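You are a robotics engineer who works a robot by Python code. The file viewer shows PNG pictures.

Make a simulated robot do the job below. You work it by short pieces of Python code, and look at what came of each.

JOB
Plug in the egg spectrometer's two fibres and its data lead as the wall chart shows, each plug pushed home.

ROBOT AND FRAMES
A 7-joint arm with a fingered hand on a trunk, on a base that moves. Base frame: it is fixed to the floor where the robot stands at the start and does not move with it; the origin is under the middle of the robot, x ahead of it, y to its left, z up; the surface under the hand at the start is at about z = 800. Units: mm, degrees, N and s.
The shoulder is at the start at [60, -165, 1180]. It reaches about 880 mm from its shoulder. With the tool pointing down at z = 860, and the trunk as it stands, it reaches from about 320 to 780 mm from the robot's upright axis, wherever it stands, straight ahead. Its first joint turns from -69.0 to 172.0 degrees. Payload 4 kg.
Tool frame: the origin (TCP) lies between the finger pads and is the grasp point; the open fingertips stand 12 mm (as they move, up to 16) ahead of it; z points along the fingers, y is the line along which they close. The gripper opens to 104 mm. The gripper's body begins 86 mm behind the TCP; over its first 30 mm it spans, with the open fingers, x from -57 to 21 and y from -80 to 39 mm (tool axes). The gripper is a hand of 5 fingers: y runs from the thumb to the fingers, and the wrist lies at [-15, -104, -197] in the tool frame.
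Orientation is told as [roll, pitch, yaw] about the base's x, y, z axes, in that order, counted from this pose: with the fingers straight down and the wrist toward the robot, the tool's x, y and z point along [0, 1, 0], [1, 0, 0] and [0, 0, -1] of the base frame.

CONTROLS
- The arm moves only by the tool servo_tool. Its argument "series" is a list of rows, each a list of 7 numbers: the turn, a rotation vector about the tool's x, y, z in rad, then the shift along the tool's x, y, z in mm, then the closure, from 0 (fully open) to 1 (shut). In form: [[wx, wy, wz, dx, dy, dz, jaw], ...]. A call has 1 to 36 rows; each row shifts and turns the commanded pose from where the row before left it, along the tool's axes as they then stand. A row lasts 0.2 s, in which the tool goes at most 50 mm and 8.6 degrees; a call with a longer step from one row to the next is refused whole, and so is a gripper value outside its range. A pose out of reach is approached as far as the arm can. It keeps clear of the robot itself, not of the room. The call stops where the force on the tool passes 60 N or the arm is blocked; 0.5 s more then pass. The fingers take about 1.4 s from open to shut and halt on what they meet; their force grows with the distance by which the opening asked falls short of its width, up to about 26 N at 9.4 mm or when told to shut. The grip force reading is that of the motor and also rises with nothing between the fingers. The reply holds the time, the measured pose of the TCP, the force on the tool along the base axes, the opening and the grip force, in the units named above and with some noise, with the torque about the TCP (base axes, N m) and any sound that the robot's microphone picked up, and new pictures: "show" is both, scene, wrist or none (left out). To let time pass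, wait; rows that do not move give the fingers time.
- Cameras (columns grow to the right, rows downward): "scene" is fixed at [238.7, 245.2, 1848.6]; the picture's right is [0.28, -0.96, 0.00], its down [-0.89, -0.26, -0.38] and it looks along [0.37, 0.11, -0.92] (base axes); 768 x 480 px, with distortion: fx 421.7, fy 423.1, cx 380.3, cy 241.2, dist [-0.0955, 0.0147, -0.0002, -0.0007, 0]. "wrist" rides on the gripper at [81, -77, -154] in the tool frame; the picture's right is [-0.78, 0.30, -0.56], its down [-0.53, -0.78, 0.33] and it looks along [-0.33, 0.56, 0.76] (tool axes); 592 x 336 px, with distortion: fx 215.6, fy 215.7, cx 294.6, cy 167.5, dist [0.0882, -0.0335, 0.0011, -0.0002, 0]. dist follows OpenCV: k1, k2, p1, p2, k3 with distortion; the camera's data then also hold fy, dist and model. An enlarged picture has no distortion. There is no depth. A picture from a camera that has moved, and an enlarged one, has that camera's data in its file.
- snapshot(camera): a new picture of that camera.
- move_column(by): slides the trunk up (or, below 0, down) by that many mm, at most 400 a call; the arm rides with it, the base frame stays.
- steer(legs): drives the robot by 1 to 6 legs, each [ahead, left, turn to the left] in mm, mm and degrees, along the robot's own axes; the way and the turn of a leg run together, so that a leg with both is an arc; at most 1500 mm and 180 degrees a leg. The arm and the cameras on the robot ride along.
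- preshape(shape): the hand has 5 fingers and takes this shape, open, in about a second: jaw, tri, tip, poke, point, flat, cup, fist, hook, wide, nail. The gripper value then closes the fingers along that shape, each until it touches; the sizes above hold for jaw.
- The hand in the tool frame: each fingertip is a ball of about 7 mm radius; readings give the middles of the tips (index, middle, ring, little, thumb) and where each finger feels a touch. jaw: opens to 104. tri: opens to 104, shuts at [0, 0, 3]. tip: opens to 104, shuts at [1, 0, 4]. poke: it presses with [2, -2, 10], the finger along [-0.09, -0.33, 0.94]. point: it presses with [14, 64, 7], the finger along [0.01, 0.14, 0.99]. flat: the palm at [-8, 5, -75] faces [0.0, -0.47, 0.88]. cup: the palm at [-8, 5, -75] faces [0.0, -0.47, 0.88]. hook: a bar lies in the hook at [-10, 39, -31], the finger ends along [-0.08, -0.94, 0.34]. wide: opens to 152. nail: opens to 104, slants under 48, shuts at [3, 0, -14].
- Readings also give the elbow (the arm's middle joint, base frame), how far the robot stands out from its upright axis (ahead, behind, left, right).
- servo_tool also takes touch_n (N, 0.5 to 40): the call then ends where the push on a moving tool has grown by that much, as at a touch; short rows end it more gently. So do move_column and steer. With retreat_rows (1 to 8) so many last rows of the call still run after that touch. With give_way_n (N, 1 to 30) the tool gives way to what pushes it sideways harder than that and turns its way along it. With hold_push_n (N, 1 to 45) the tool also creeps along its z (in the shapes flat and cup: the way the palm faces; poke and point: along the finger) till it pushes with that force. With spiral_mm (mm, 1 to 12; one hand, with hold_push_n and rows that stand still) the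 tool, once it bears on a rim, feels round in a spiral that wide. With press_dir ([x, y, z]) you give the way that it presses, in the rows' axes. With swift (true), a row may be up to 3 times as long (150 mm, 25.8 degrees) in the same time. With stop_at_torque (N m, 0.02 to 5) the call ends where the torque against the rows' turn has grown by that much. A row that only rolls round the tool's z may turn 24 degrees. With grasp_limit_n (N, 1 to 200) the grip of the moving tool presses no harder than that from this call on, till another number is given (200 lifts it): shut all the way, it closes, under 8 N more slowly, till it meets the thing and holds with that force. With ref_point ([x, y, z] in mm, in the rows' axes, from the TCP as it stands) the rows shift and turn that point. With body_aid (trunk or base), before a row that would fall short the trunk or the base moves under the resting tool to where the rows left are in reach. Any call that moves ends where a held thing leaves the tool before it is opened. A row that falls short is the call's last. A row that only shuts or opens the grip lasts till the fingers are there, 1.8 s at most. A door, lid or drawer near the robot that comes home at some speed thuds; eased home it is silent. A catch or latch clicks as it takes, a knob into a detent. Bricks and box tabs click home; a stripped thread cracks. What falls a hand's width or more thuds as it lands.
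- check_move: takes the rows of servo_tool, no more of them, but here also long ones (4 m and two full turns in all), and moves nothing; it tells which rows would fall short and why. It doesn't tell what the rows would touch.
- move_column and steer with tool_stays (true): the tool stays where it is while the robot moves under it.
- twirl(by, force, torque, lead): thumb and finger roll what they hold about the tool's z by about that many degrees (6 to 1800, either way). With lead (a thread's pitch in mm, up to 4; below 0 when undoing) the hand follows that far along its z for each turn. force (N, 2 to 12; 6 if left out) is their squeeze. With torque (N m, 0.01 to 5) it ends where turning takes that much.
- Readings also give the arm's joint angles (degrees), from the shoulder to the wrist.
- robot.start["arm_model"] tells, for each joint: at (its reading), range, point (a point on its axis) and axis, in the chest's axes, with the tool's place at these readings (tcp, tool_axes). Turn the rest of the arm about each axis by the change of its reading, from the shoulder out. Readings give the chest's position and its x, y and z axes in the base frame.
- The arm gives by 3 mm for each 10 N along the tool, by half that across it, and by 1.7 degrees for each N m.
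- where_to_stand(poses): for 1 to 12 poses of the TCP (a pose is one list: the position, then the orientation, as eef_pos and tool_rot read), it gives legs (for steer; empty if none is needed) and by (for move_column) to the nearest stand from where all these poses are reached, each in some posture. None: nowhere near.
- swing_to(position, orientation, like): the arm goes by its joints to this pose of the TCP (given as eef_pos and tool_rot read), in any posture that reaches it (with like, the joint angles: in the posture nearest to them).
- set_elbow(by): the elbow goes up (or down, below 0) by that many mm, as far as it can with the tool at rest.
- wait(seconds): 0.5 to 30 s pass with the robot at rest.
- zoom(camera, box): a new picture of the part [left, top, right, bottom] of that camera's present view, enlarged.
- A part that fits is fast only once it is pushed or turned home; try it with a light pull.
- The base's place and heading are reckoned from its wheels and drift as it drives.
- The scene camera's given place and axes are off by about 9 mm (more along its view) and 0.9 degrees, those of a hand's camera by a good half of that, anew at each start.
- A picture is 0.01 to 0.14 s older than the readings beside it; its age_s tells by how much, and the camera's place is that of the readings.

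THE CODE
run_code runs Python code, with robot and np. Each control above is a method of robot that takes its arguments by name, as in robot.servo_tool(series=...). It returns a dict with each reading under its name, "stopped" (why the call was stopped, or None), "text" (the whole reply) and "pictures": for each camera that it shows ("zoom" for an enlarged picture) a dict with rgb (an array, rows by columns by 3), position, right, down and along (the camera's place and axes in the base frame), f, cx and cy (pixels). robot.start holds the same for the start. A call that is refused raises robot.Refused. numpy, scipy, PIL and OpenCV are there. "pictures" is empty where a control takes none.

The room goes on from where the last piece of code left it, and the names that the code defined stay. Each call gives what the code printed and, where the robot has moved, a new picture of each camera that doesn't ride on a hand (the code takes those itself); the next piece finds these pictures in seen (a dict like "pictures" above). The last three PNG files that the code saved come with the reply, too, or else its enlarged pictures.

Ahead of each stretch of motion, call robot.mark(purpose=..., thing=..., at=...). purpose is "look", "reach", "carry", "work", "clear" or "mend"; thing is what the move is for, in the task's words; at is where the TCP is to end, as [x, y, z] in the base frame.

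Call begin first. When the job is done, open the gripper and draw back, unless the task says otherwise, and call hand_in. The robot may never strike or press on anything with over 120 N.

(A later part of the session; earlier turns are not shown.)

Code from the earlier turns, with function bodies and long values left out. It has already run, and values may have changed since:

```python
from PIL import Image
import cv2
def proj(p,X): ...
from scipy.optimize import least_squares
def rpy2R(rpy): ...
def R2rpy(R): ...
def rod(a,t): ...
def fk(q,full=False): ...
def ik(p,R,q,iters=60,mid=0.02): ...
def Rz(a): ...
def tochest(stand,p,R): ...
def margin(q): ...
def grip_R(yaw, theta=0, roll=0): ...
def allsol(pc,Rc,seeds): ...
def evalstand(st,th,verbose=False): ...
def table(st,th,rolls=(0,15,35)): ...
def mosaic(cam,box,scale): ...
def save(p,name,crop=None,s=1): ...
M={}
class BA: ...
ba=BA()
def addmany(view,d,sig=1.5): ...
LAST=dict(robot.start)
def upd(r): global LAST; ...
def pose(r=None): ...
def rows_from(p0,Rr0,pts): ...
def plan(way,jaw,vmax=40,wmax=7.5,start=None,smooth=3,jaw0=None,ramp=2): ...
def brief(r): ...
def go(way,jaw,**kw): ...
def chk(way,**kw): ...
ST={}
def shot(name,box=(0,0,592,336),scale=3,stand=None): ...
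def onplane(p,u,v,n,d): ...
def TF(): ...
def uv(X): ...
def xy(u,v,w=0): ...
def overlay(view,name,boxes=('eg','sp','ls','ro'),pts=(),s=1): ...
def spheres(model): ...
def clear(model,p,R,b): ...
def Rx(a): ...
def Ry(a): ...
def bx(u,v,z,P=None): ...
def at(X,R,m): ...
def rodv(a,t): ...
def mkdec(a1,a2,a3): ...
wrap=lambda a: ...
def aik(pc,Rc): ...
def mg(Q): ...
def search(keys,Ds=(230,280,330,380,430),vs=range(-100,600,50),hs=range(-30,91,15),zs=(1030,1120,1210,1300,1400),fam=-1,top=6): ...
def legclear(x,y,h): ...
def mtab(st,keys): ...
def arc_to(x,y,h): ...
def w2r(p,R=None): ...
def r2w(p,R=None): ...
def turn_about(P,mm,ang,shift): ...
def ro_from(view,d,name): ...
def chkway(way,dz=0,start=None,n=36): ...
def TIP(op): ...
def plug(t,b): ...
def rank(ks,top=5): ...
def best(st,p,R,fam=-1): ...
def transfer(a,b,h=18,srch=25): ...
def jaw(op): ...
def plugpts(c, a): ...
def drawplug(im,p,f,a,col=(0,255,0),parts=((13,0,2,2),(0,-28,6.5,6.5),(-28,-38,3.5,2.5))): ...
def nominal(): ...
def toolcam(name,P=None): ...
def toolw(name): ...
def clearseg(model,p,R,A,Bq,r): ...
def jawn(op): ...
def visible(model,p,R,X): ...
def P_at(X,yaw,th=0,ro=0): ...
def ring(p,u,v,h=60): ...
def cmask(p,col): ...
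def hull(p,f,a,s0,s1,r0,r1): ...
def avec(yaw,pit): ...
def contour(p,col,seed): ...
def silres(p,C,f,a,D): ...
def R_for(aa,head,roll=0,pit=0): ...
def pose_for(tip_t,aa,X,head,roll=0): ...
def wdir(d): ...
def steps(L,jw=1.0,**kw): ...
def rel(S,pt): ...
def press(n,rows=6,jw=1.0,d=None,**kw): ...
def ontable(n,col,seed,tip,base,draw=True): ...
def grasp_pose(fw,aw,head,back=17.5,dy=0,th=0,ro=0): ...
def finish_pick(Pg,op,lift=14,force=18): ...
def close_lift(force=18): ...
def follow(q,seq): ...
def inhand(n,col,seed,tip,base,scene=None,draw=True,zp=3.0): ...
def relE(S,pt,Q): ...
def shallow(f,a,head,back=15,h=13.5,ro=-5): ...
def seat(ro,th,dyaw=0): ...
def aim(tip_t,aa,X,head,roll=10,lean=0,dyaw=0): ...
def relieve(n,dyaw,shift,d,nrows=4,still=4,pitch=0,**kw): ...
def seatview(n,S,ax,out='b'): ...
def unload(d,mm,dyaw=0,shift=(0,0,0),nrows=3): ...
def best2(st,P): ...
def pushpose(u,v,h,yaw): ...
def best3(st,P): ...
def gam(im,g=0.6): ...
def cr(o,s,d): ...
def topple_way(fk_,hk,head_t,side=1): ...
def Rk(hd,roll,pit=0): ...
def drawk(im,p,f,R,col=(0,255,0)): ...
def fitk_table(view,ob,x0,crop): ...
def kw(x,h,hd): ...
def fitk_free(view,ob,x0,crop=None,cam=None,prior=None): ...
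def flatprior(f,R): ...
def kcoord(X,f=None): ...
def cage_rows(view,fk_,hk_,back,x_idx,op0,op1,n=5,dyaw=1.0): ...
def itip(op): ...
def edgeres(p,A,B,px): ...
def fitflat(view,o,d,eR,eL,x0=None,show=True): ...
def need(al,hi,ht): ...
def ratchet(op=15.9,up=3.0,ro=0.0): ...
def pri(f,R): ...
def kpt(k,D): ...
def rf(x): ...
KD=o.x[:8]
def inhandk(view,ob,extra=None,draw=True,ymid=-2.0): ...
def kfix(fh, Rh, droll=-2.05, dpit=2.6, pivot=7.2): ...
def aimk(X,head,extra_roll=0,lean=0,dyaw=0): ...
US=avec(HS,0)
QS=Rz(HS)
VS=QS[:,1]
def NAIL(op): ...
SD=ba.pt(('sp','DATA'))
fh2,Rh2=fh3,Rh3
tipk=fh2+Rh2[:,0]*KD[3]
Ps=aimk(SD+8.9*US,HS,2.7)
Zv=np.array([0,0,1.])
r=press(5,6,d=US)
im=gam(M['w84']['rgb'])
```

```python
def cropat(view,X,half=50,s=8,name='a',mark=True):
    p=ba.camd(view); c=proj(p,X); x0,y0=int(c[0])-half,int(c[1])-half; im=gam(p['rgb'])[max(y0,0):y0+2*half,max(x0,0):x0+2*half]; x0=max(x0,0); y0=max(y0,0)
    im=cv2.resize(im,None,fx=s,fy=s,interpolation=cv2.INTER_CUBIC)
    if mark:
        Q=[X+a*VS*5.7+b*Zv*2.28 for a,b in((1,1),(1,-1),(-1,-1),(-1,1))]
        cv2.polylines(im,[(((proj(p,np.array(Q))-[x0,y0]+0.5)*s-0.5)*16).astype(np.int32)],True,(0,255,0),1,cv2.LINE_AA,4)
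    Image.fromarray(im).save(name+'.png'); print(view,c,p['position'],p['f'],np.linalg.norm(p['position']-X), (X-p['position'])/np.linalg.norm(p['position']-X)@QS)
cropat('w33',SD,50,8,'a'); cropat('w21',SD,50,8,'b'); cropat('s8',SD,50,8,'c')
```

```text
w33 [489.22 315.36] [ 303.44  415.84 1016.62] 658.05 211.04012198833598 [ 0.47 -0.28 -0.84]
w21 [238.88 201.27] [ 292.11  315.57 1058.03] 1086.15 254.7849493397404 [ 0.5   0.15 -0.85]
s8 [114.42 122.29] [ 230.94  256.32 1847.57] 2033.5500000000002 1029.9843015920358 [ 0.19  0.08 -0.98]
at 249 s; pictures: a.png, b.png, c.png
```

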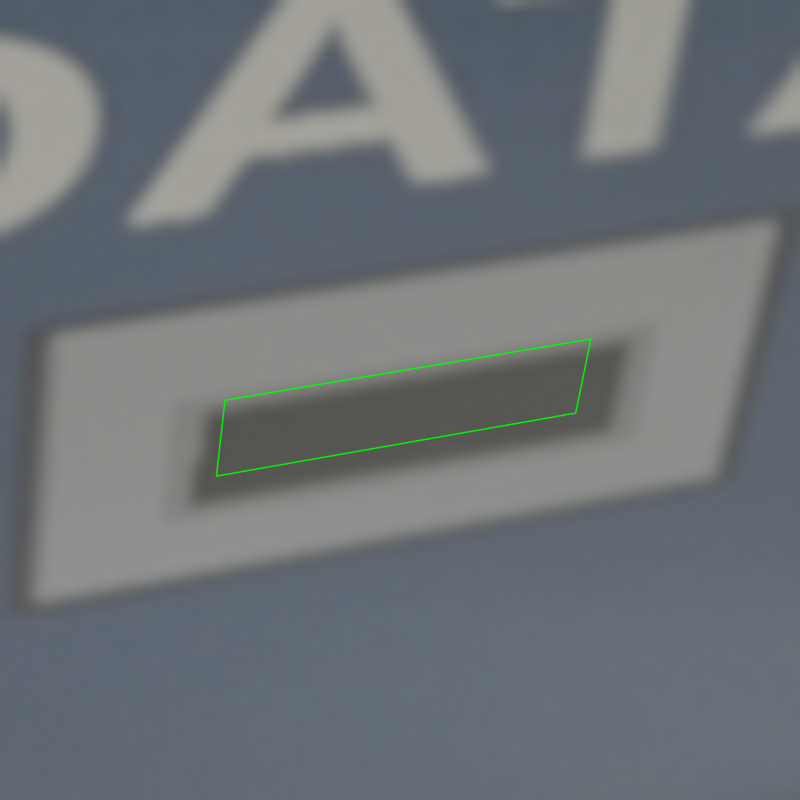

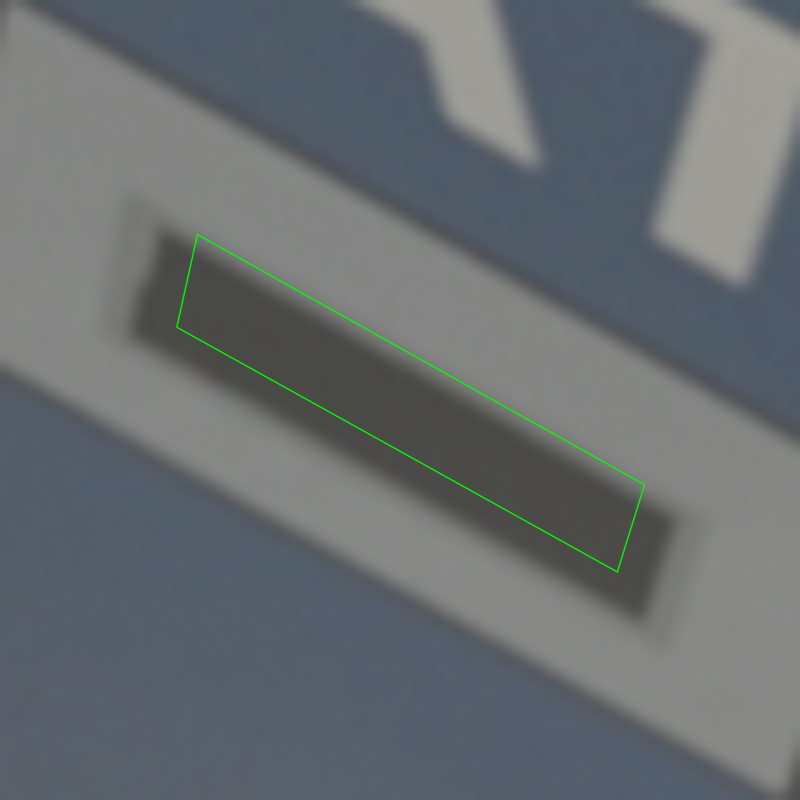

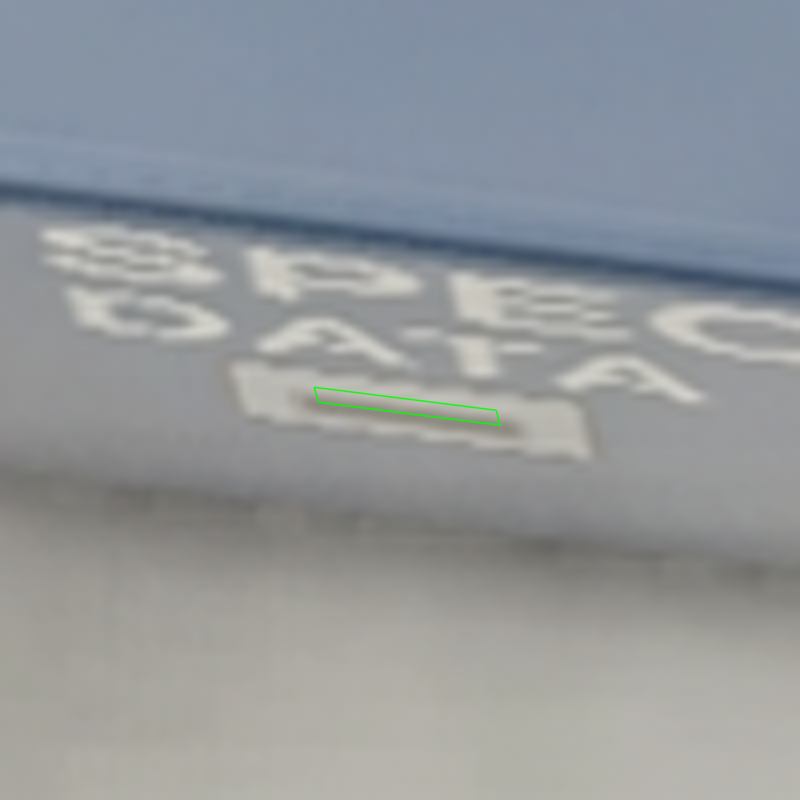

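```python
def rep(S=None,Q=None,name=None):
    S=SD if S is None else S; Q=QS if Q is None else Q
    r=LAST; F=np.array(r.get('mean force',r['ft_force']),float); Rw=r2w(np.zeros(3),np.eye(3))[1]
    print('tip',relE(S,tipk,Q),'F',Q.T@Rw@F,'T',Q.T@Rw@np.array(r['wrist_torque'])*1000, 'tips',r['fingertips'][0],r['fingertips'][4])
    if name:
        shot(name,(230,130,400,280),6); im=gam(M[name]['rgb']); drawk(im,toolcam(name),fh2,Rh2); save(im,'a',crop=(200,200,700,700),s=2)
r=press(8,6,d=US); rep(name='w85')
```

```text
stop: None | pos [382.8, 370.0, 827.8] rot [0.8, 5.6, -81.5] F [-7.4, -4.8, -0.2] T [0.14, -0.16, 0.0] open 11.8 grip 12.0 q [49.8, 106.7, -94.8, 100.6, 56.5, -57.3, 124.7] chest [-95.2, 840.4, 1208.9]
   > mean force: [-5.99, -3.48, -0.34]
   > touch: [[2.9, 8.6, -12.7], -, -, -, [0.6, -8.1, -14.0]]
   > joints allow a turn about the tool's z of: [110.0, -360.0]
tip [ 2.43 -0.47  1.  ] F [-6.48 -2.45 -0.34] T [ 111.79 -180.84    0.  ] tips [2.9, 13.2, -13.2] [0.6, -15.0, -14.6]
at 250 s; pictures: scene, w85.png, a.png
```

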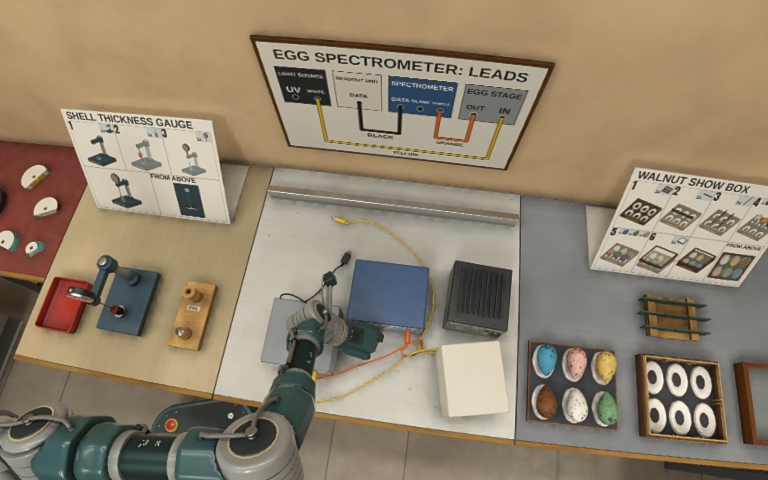

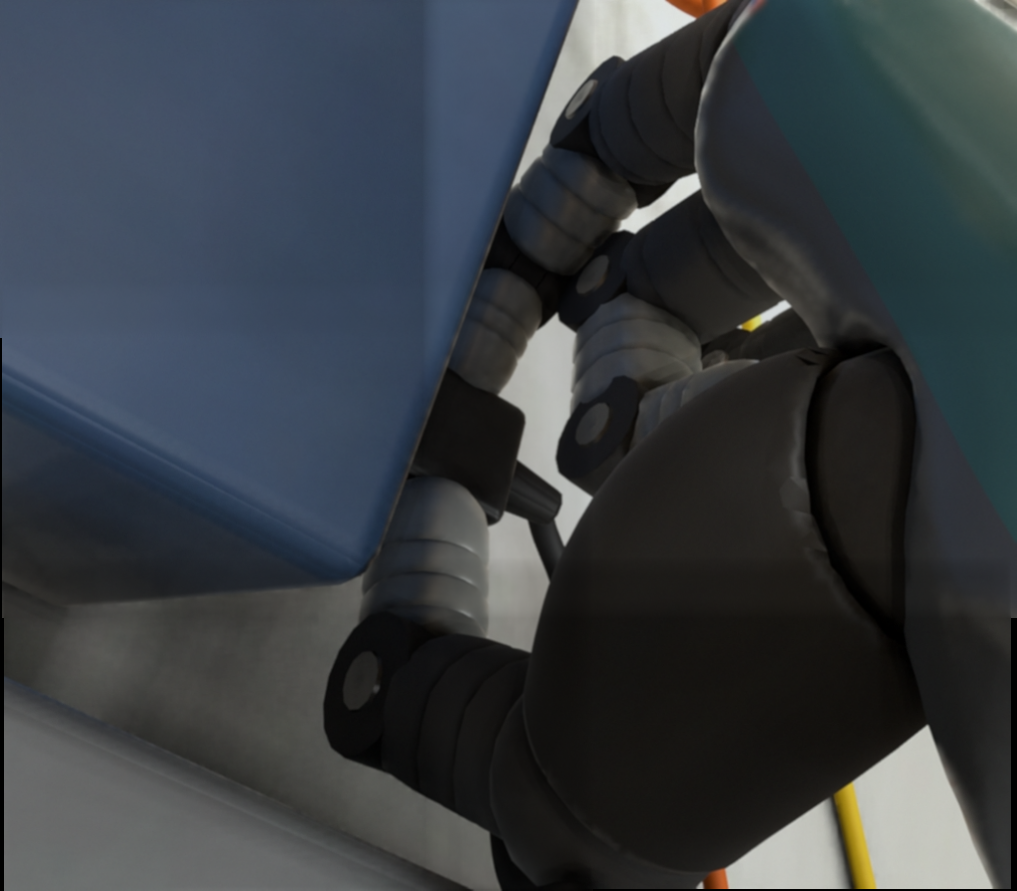

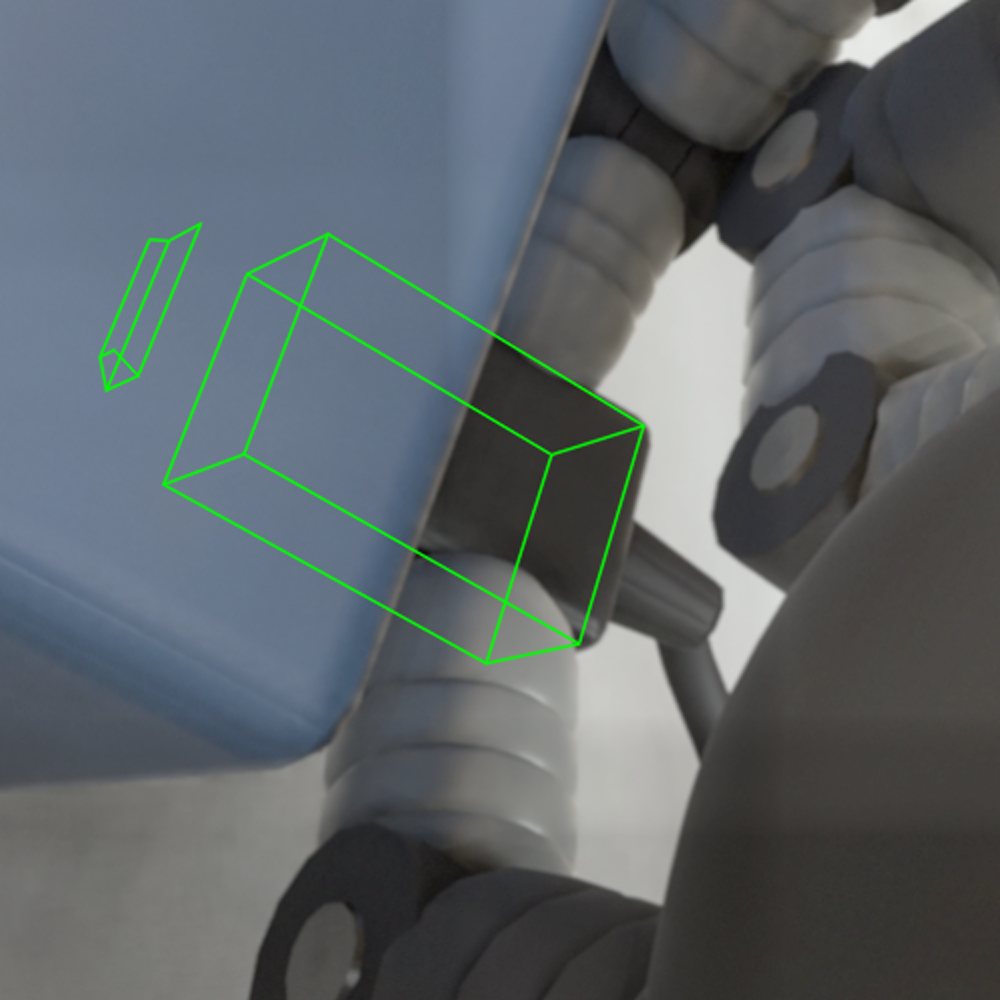

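```python
r=steps([-3.5*US,-3.5*US,-1*US+1.0*Zv,1.0*Zv,0*US,0*US]); rep(name='w86')
```

```text
stop: None | pos [381.3, 369.9, 828.7] rot [0.8, 5.5, -81.5] F [2.6, -3.3, -1.2] T [0.12, 0.07, -0.07] open 11.8 grip 11.9 q [49.6, 107.6, -94.7, 101.6, 56.2, -57.2, 125.1] chest [-92.2, 841.4, 1208.7]
   > mean force: [1.13, -3.35, -1.35]
   > touch: [[3.7, 9.4, -12.7], -, -, -, [3.0, -9.1, -15.4]]
   > joints allow a turn about the tool's z of: [110.0, -360.0]
tip [ 0.94 -0.3   1.9 ] F [ 0.56 -3.49 -1.35] T [129.88  49.32 -70.  ] tips [2.9, 13.2, -13.2] [3.4, -14.6, -15.7]
at 251 s; pictures: scene, w86.png, a.png
```

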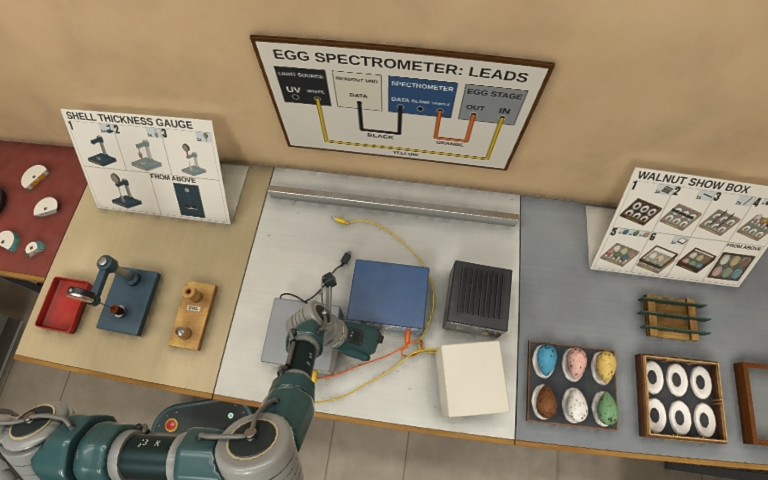

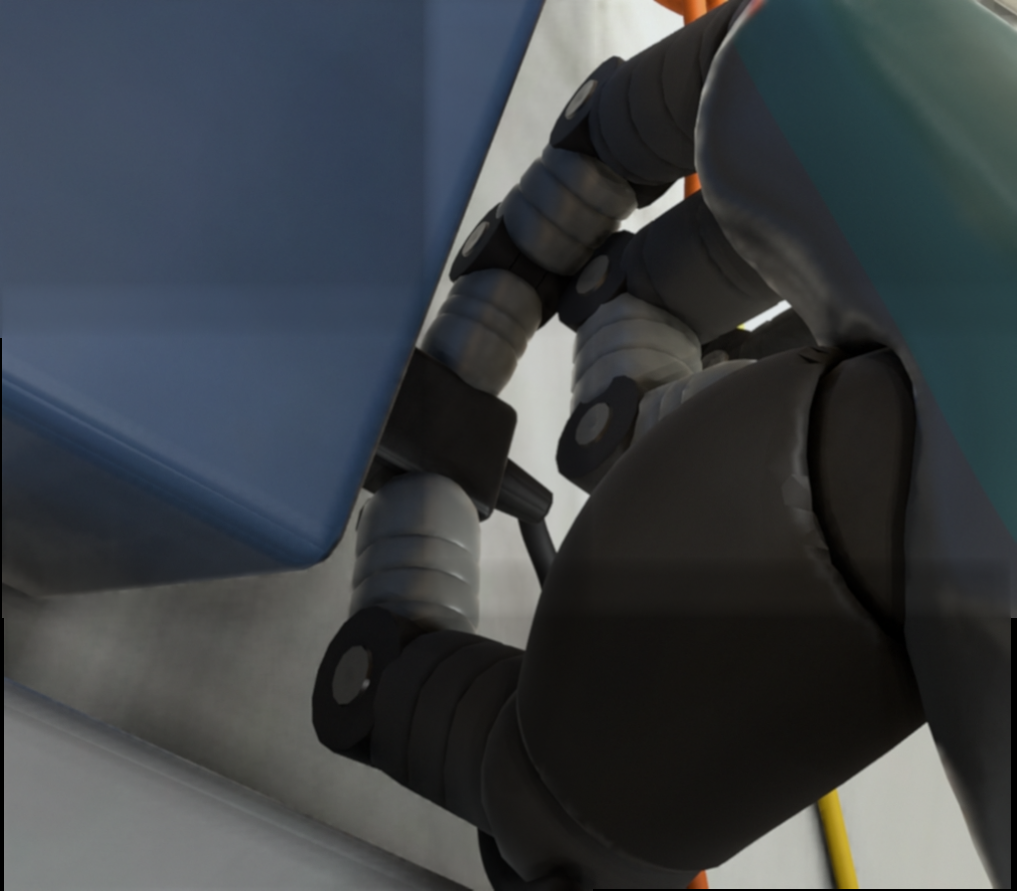

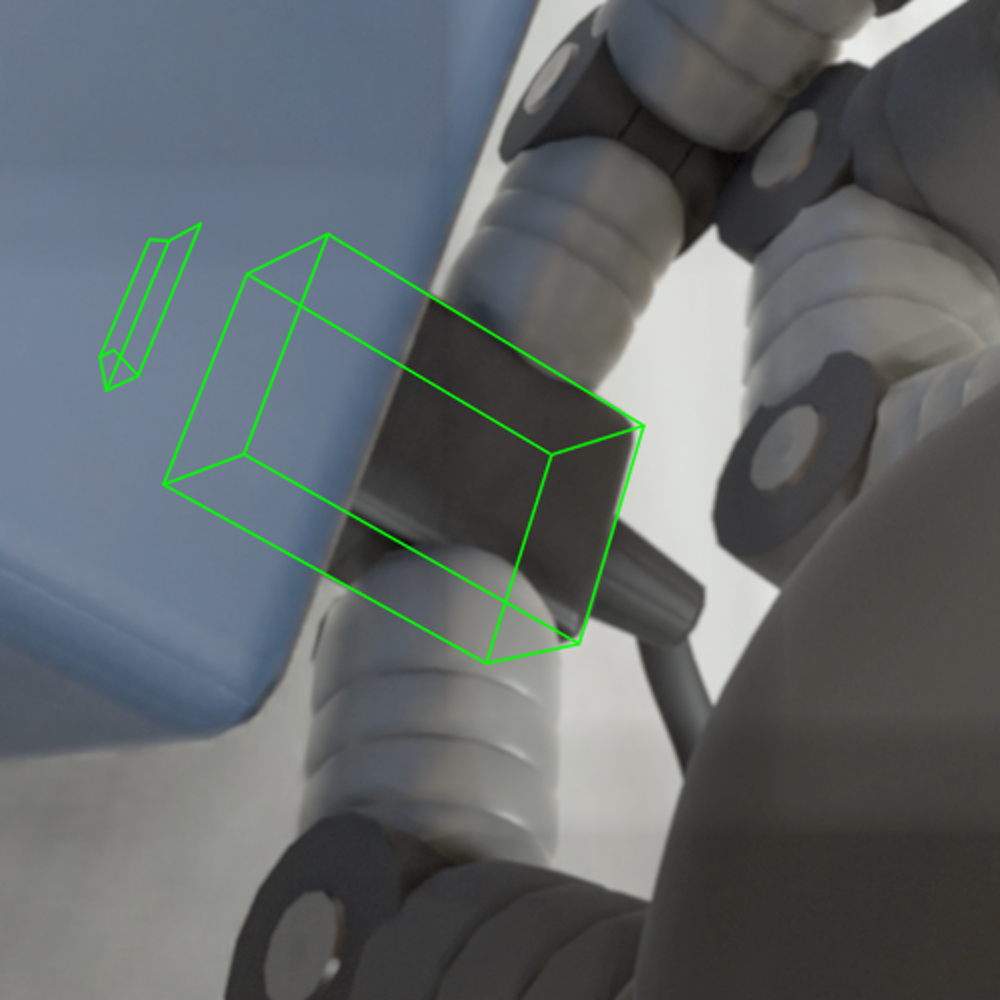

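```python
for n in ['w81','w82','w83','w84','w85','w86']:
    if n not in ba.views: ba.view(n,M[n],stand=4)
tiles=[]
for n in ['w81','w82','w83','w85','w86']:
    p=ba.camd(n); row=[]
    for X in (ba.pt(('sp','tFL')),ba.pt(('sp','bFL')),ba.pt(('sp','tFL'))-40*VS):
        c=proj(p,X); Mx=np.array([[3,0,120-3*c[0]],[0,3,90-3*c[1]]]); im=cv2.warpAffine(gam(p['rgb'],0.5),Mx,(240,180),flags=cv2.INTER_CUBIC)
        cv2.drawMarker(im,(120,90),(255,0,0),cv2.MARKER_CROSS,20,1); row.append(im)
    print(n,[proj(p,X).round(1) for X in (ba.pt(('sp','tFL')),ba.pt(('sp','bFL')))]); tiles.append(np.hstack(row))
save(np.vstack(tiles),'a')
p=ba.camd('w85'); X=ba.pt(('sp','tFL')); print([ (proj(p,X+d)-proj(p,X)) for d in (US,VS,Zv)]); X=ba.pt(('sp','bFL')); print([ (proj(p,X+d)-proj(p,X)) for d in (US,VS,Zv)])
```

```text
w81 [array([150.4, 693.3]), array([-77.2, 676.7])]
w82 [array([306.6, 565.1]), array([ 29.3, 599.1])]
w83 [array([354.4, 564.4]), array([ 62.6, 593.7])]
w85 [array([363.1, 574.4]), array([ 63.8, 602.9])]
w86 [array([326.5, 569.8]), array([ 41.8, 600.8])]
[array([-9.37, -4.96]), array([-4.02, 11.01]), array([ 5.69, -0.54])]
[array([-6.23, -2.97]), array([-3.22,  6.77]), array([ 2.11, -0.2 ])]
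at 251 s; pictures: a.png
```

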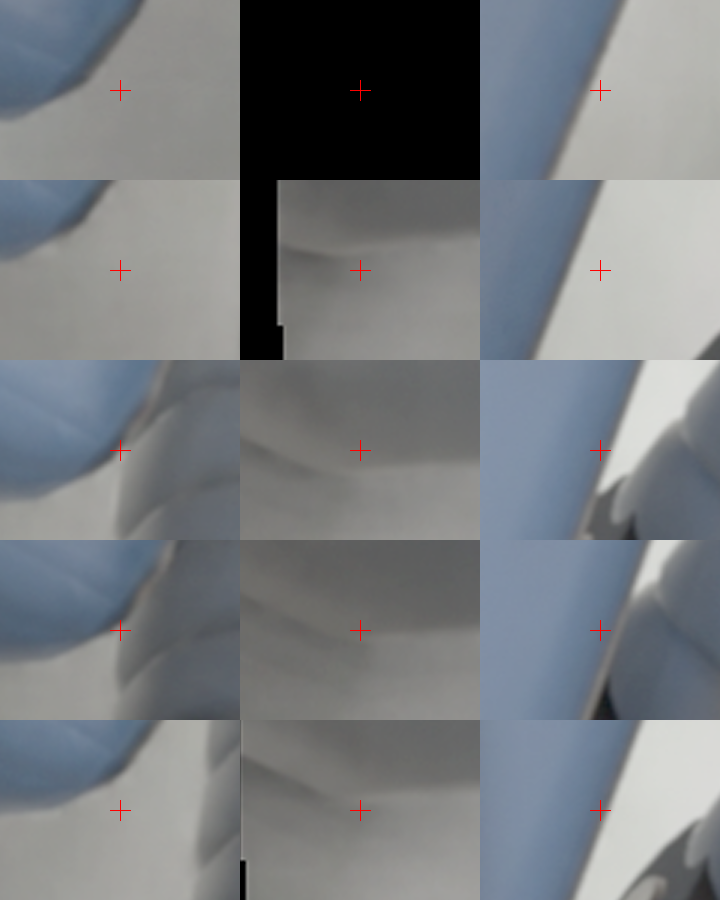

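```python
r=press(7,10,d=US); rep(name='w87')
```

```text
stop: None | pos [386.0, 370.9, 830.2] rot [0.9, 5.4, -81.4] F [-6.6, -1.9, 1.0] T [0.12, -0.15, 0.04] open 11.8 grip 11.8 q [49.7, 106.8, -94.2, 100.6, 56.6, -57.7, 124.5] chest [-94.2, 842.0, 1209.2]
   > mean force: [-4.15, -2.68, 0.03]
   > touch: [[1.9, 9.1, -12.0], -, -, -, [1.0, -9.2, -15.0]]
   > joints allow a turn about the tool's z of: [110.0, -360.0]
tip [ 5.71 -0.01  3.45] F [-4.53 -1.96  0.03] T [  93.7  -167.69   40.  ] tips [2.9, 13.2, -13.2] [1.1, -13.8, -15.1]
at 253 s; pictures: scene, w87.png, a.png
```

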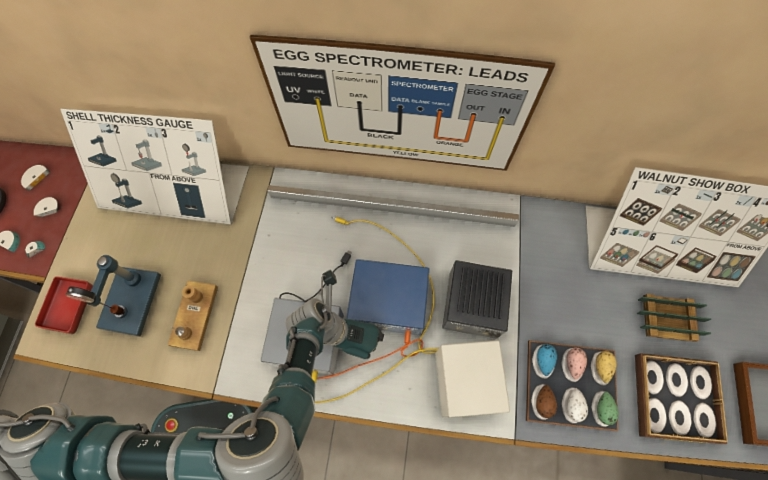

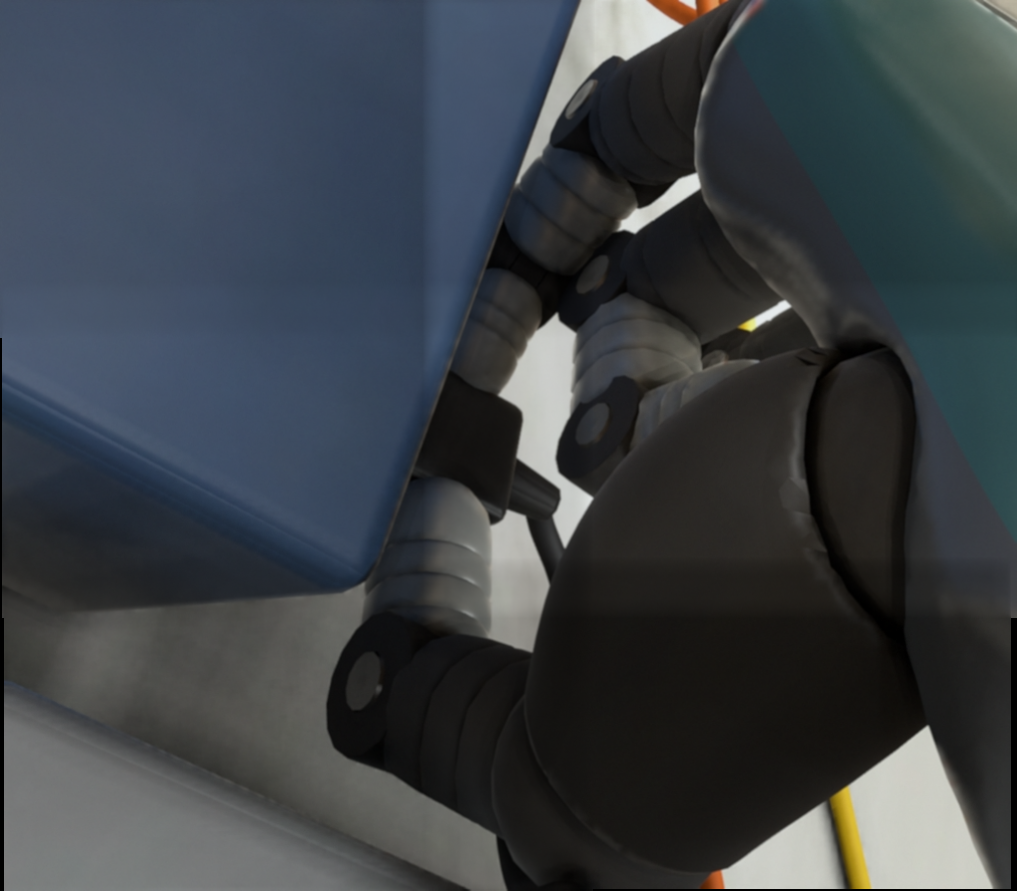

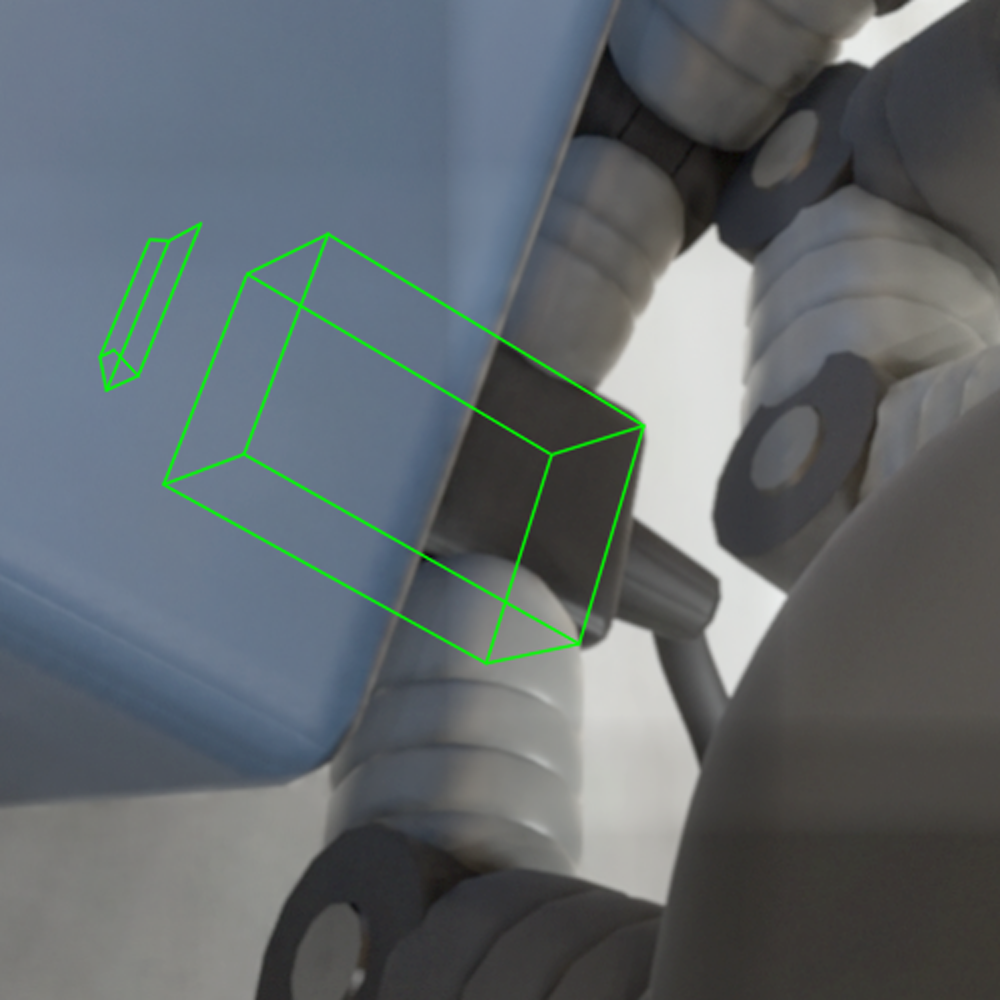

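```python
r=relieve(8,-5,np.zeros(3),US,nrows=4,still=5); rep(name='w88')
```

```text
stop: None | pos [385.5, 371.9, 830.1] rot [1.1, 5.4, -86.6] F [-8.7, -1.8, 1.8] T [0.21, -0.17, 0.11] open 11.8 grip 12.3 q [50.0, 105.8, -93.5, 99.7, 58.6, -60.4, 127.5] chest [-94.4, 842.1, 1209.2]
   > mean force: [-7.68, -1.99, 0.68]
   > touch: [[1.3, 9.3, -10.7], -, -, -, [2.2, -10.2, -14.0]]
   > joints allow a turn about the tool's z of: [100.0, -360.0]
[[2.9, 13.2, -13.2], [-9.1, -3.3, -58.2], [-25.1, -5.2, -65.9], [-37.5, -5.9, -69.8], [-0.1, -14.5, -14.5]]
tip [ 5.34 -1.87  3.46] F [-7.9  -0.7   0.68] T [ 179.19 -202.21  110.  ] tips [2.9, 13.2, -13.2] [-0.1, -14.5, -14.5]
at 255 s; pictures: scene, w88.png, a.png
```

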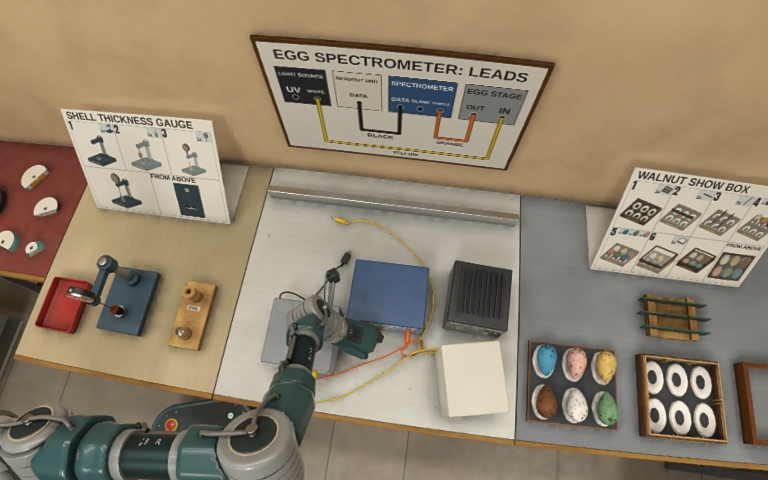

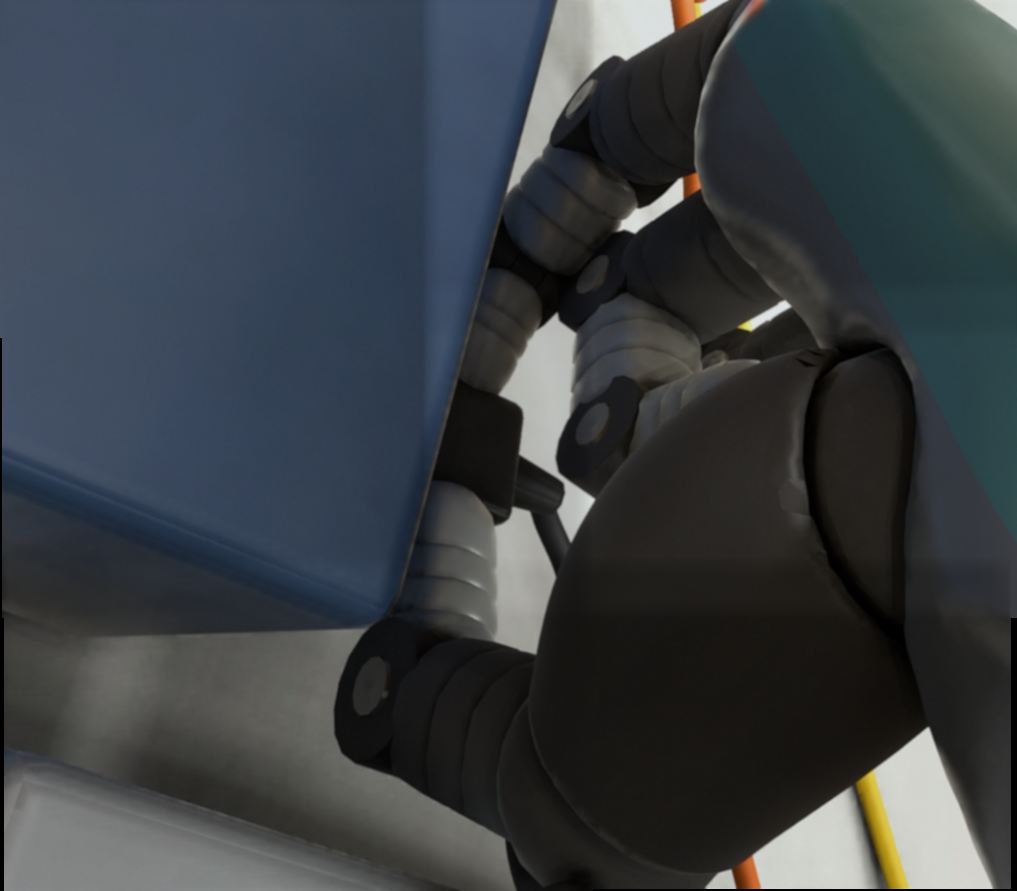

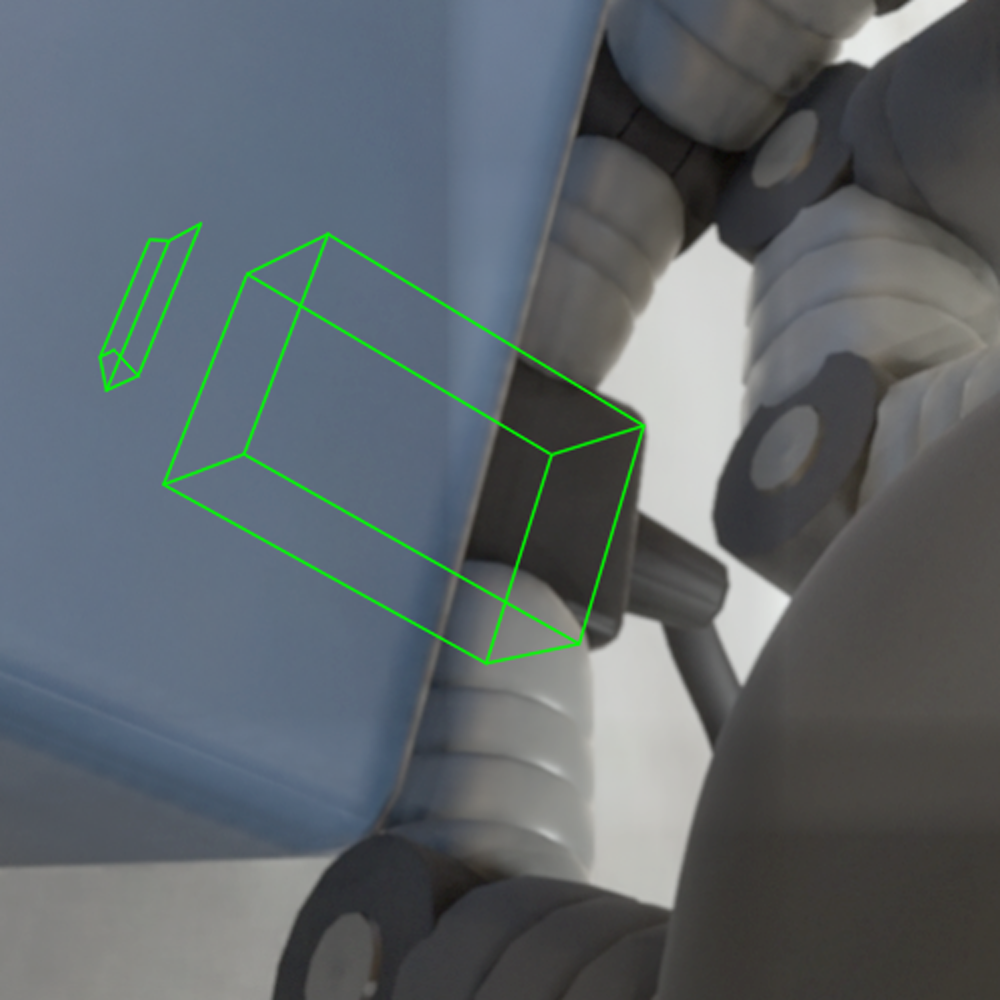

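```python
tl=[]
for n in ['w81','w83','w85','w86','w87','w88']:
    im=gam(M[n]['rgb'],0.5)[380:545,440:580]; im=cv2.resize(im,None,fx=3,fy=3,interpolation=cv2.INTER_CUBIC); cv2.putText(im,n,(5,20),0,0.7,(255,0,0),2); tl.append(im)
save(np.vstack([np.hstack(tl[:3]),np.hstack(tl[3:])]),'a')
print([ (M[n]['cx'],M[n]['cy'],M[n]['f']) for n in ['w81','w88']])
```

```text
[(np.float64(388.1574479609997), np.float64(225.03483324305503), 1298.85), (np.float64(388.1574479609997), np.float64(225.03483324305503), 1298.85)]
at 255 s; pictures: a.png
```

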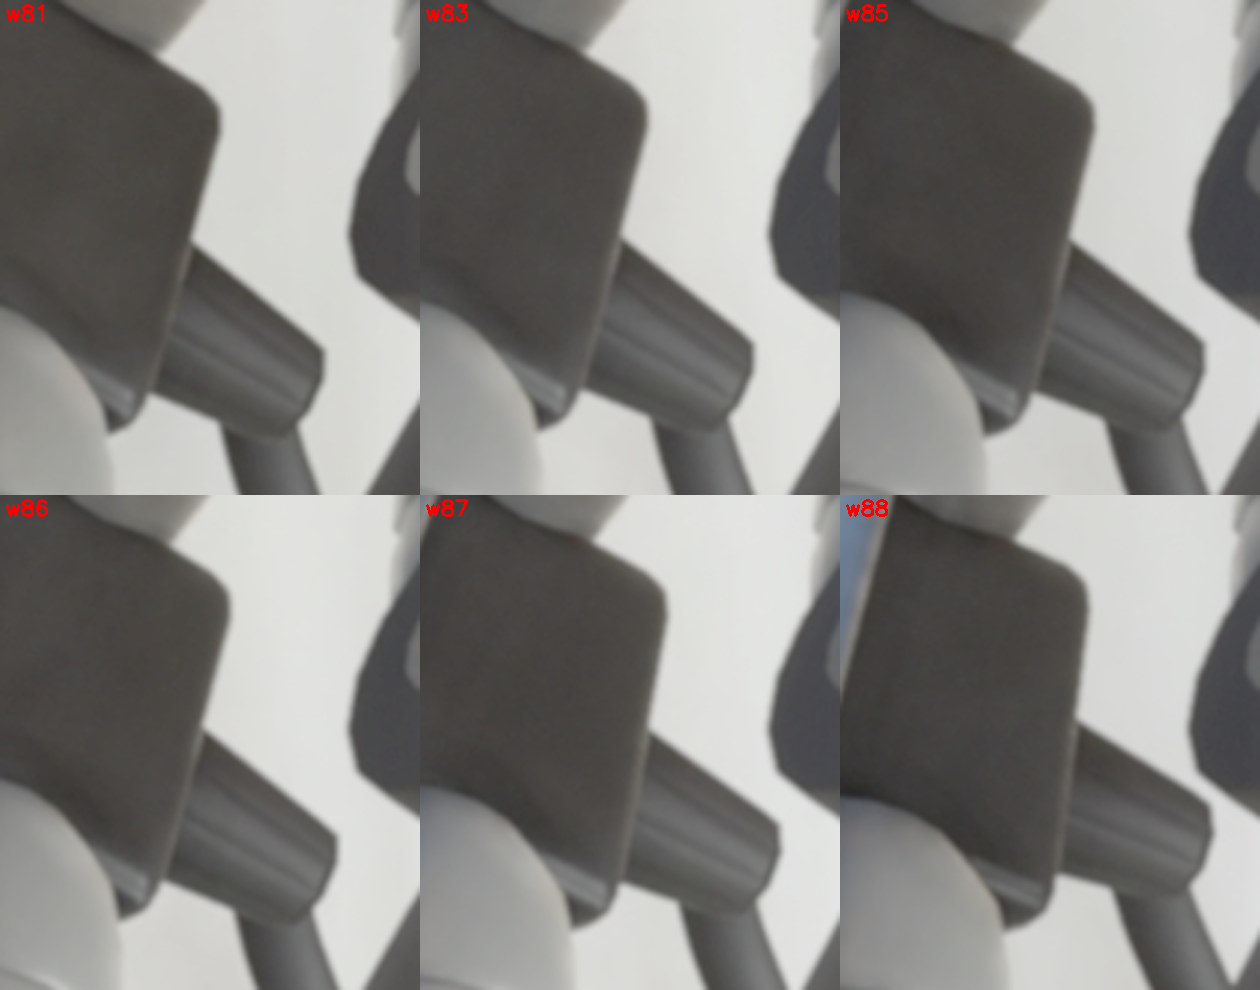

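```python
from scipy.spatial import ConvexHull
_d=np.random.RandomState(0).randn(400,3); _d/=np.linalg.norm(_d,axis=1)[:,None]
_d=np.r_[_d,np.eye(3),-np.eye(3)]
_th=np.linspace(0,2*np.pi,48,endpoint=False)
def kparts(G):
    L,T,W=KD[0]+G[4],KD[1]+G[5],KD[2]+G[6]; r,r0,r1,Lb=G[:4]
    body=_d*r+np.sign(_d+1e-9)*(np.array([L,W,T])/2-r)+[-L/2,0,0]
    boot=np.r_[np.c_[np.full(48,-L),r0*np.cos(_th),r0*np.sin(_th)],np.c_[np.full(48,-L-Lb),r1*np.cos(_th),r1*np.sin(_th)]]
    return body,boot
# flat frame: x forward, y left, z up
def kflat(x): return np.array(x[:3]),np.diag([1.,-1,-1])@Rk(x[3],x[4],x[5])
def hulld(Pp,q):
    h=ConvexHull(Pp); return (q@h.equations[:,:2].T+h.equations[:,2]).max(1)
def sild(tc,x,G,q):
    f,R=kflat(x); return np.min([hulld(proj(tc,f+p@R.T),q) for p in kparts(G)],0)
def edgepts(view,box,lev=0.5):
    g=M[view]['rgb'].astype(np.float32).mean(2)[box[1]:box[3],box[0]:box[2]]; g=np.power(g/255,1.0); u=cv2.resize(g,None,fx=4,fy=4,interpolation=cv2.INTER_CUBIC)
    hi=cv2.dilate(u,np.ones((25,25))); lo=cv2.erode(u,np.ones((25,25))); m=(u<lo+lev*(hi-lo)).astype(np.uint8)
    e=(m-cv2.erode(m,np.ones((3,3),np.uint8)))>0; e&=(hi-lo)>0.3; e&=lo<0.25
    yy,xx=np.nonzero(e); q=np.c_[(xx+0.5)/4-0.5+box[0],(yy+0.5)/4-0.5+box[1]]; return q[::4]
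def drawsil(view,x,G,q,box,s=3):
    tc=toolcam(view); im=cv2.resize(gam(tc['rgb'],0.5)[box[1]:box[3],box[0]:box[2]],None,fx=s,fy=s,interpolation=cv2.INTER_CUBIC); f,R=kflat(x)
    for p in kparts(G):
        Pp=proj(tc,f+p@R.T); h=ConvexHull(Pp); cv2.polylines(im,[(((Pp[h.vertices]-box[:2]+0.5)*s-0.5)*16).astype(np.int32)],True,(0,255,0),1,cv2.LINE_AA,4)
    for a in q: im[int((a[1]-box[1]+0.5)*s),int((a[0]-box[0]+0.5)*s)]=(255,0,0)
    return im
G0=np.array([1.2,3.6,2.6,10,0,0,0.]); x81=np.array([23.41,-3.1,-12.5,1.12,-0.68,-1.77]); BX=(270,300,580,545)
q=edgepts('w81',BX); tc=toolcam('w81'); print(len(q))
save(drawsil('w81',x81,G0,q,BX),'a')
```

```text
1359
at 255 s; pictures: a.png
```

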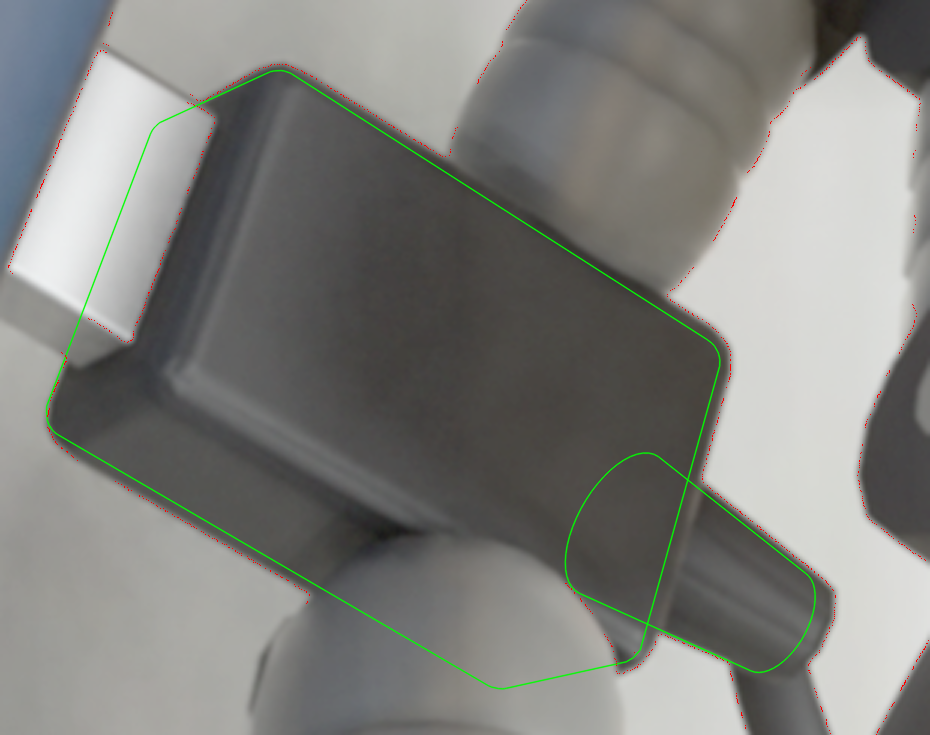

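```python
def sel(view,x,G,q,tol):
    tc=toolcam(view); d=sild(tc,x,G,q); return q[np.abs(d)<tol]
def tiproot(tc,x):
    f,R=kflat(x); return np.array([proj(tc,f+R@np.array([0,a*KD[5]/2,b*KD[4]/2])) for a,b in((1,1),(-1,1),(1,-1))])
tr81=np.array([[270+131/3,300+342/3],[270+217/3,300+119/3],[270+78/3,300+367/3]])
x=x81.copy(); G=G0+[0,0,0,0.5,0.8,0.4,0.5]; tc=toolcam('w81'); qa=edgepts('w81',BX)
for tol in (3.5,2,1.2):
    q=sel('w81',x,G,qa,tol)
    def rf(z):
        x,G=z[:6],z[6:]; f,R=kflat(x); t=(3.6-f[0])/R[0,0]
        return np.r_[sild(tc,x,G,q)/2,(tiproot(tc,x)-tr81).ravel(),((f+t*R[:,0])[1]+2)/0.3]
    o=least_squares(rf,np.r_[x,G],loss='soft_l1',diff_step=None,x_scale=1.0); x,G=o.x[:6],o.x[6:]
print(x,G,np.sqrt(np.mean(o.fun**2)),np.sqrt(np.diag(np.linalg.pinv(o.jac.T@o.jac))).round(2)); xr,GK=x.copy(),G.copy()
save(drawsil('w81',x,G,q,BX),'a')
def pinch(x,back=19.8): f,R=kflat(x); return f-back*R[:,0]
BR=(440,380,580,545); tl=[]; XS={}
x=xr.copy()
for n in ['w81','w82','w83','w84','w85','w86','w87','w88']:
    tc=toolcam(n); qa=edgepts(n,BR); x0=XS['w83'].copy() if n=='w86' else XS['w85'].copy() if n=='w87' else x.copy(); x=x0
    for tol in (9,5,2.5,1.2):
        q=sel(n,x,GK,qa,tol)
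        def rf(x):
            dp=pinch(x)-pinch(xr); return np.r_[sild(tc,x,GK,q)/2,dp[1]/0.3,dp[2]/0.3,(x[4]-xr[4])/2]
        o=least_squares(rf,x,loss='soft_l1'); x=o.x
    XS[n]=x; f,R=kflat(x); pw,Rw=r2w(*pose(ST[n])); t=QS.T@(pw+Rw@(f+R[:,0]*KD[3])-SD); a=QS.T@Rw@R
    print(n,'dpinch',pinch(x)-pinch(xr),'d ang',x[3:]-xr[3:],'tip',t,'yaw,nose-down,roll',np.degrees([a[1,0],-a[2,0],a[2,1]]),'rms',np.sqrt(np.mean(o.fun**2)).round(2),len(q))
    tl.append(drawsil(n,x,GK,q,BR,2))
save(np.vstack([np.hstack(tl[:4]),np.hstack(tl[4:])]),'b')
```

```text
[ 22.87  -2.17 -10.65   0.24   0.14   0.54] [ 2.08  3.81  2.64 10.04  0.88  0.91  1.53] 0.16914686639287604 [0.26 0.34 0.64 0.37 0.77 0.68 0.16 0.08 0.06 0.16 0.18 0.19 0.15]
w81 dpinch [ 0.01  0.04 -0.05] d ang [-0.31  0.8  -0.11] tip [-11.39 -16.97  -0.69] yaw,nose-down,roll [-1.9  -0.66  6.33] rms 0.11 266
w82 dpinch [ 0.18  0.2  -0.13] d ang [-1.35  1.09 -0.29] tip [-4.29 -2.54 -1.12] yaw,nose-down,roll [-2.44 -0.65  6.73] rms 0.12 287
w83 dpinch [-0.32  0.3  -0.17] d ang [0.4  1.21 0.04] tip [ 0.13 -1.64 -2.73] yaw,nose-down,roll [-0.56 -0.39  7.12] rms 0.15 277
w84 dpinch [-0.93  0.54 -0.23] d ang [0.9  0.49 0.23] tip [ 0.04 -1.55 -2.84] yaw,nose-down,roll [ 0.17 -0.14  6.2 ] rms 0.17 285
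w85 dpinch [-1.78  0.68 -0.35] d ang [1.29 1.27 0.83] tip [ 0.11 -1.32 -1.32] yaw,nose-down,roll [0.61 0.41 6.97] rms 0.19 286
w86 dpinch [-0.29  0.5  -0.3 ] d ang [-0.05  1.37  0.47] tip [ 0.12 -1.67 -0.33] yaw,nose-down,roll [-0.76  0.19  6.99] rms 0.16 287
w87 dpinch [-1.7   0.62 -0.37] d ang [ 3.95  2.14 -1.02] tip [3.42 0.44 2.2 ] yaw,nose-down,roll [ 3.17 -1.77  7.58] rms 0.2 260
w88 dpinch [-2.18  0.59 -0.35] d ang [ 7.64  2.11 -0.4 ] tip [2.64 0.74 2.03] yaw,nose-down,roll [ 1.69 -1.68  7.42] rms 0.19 267
at 255 s; pictures: a.png, b.png
```

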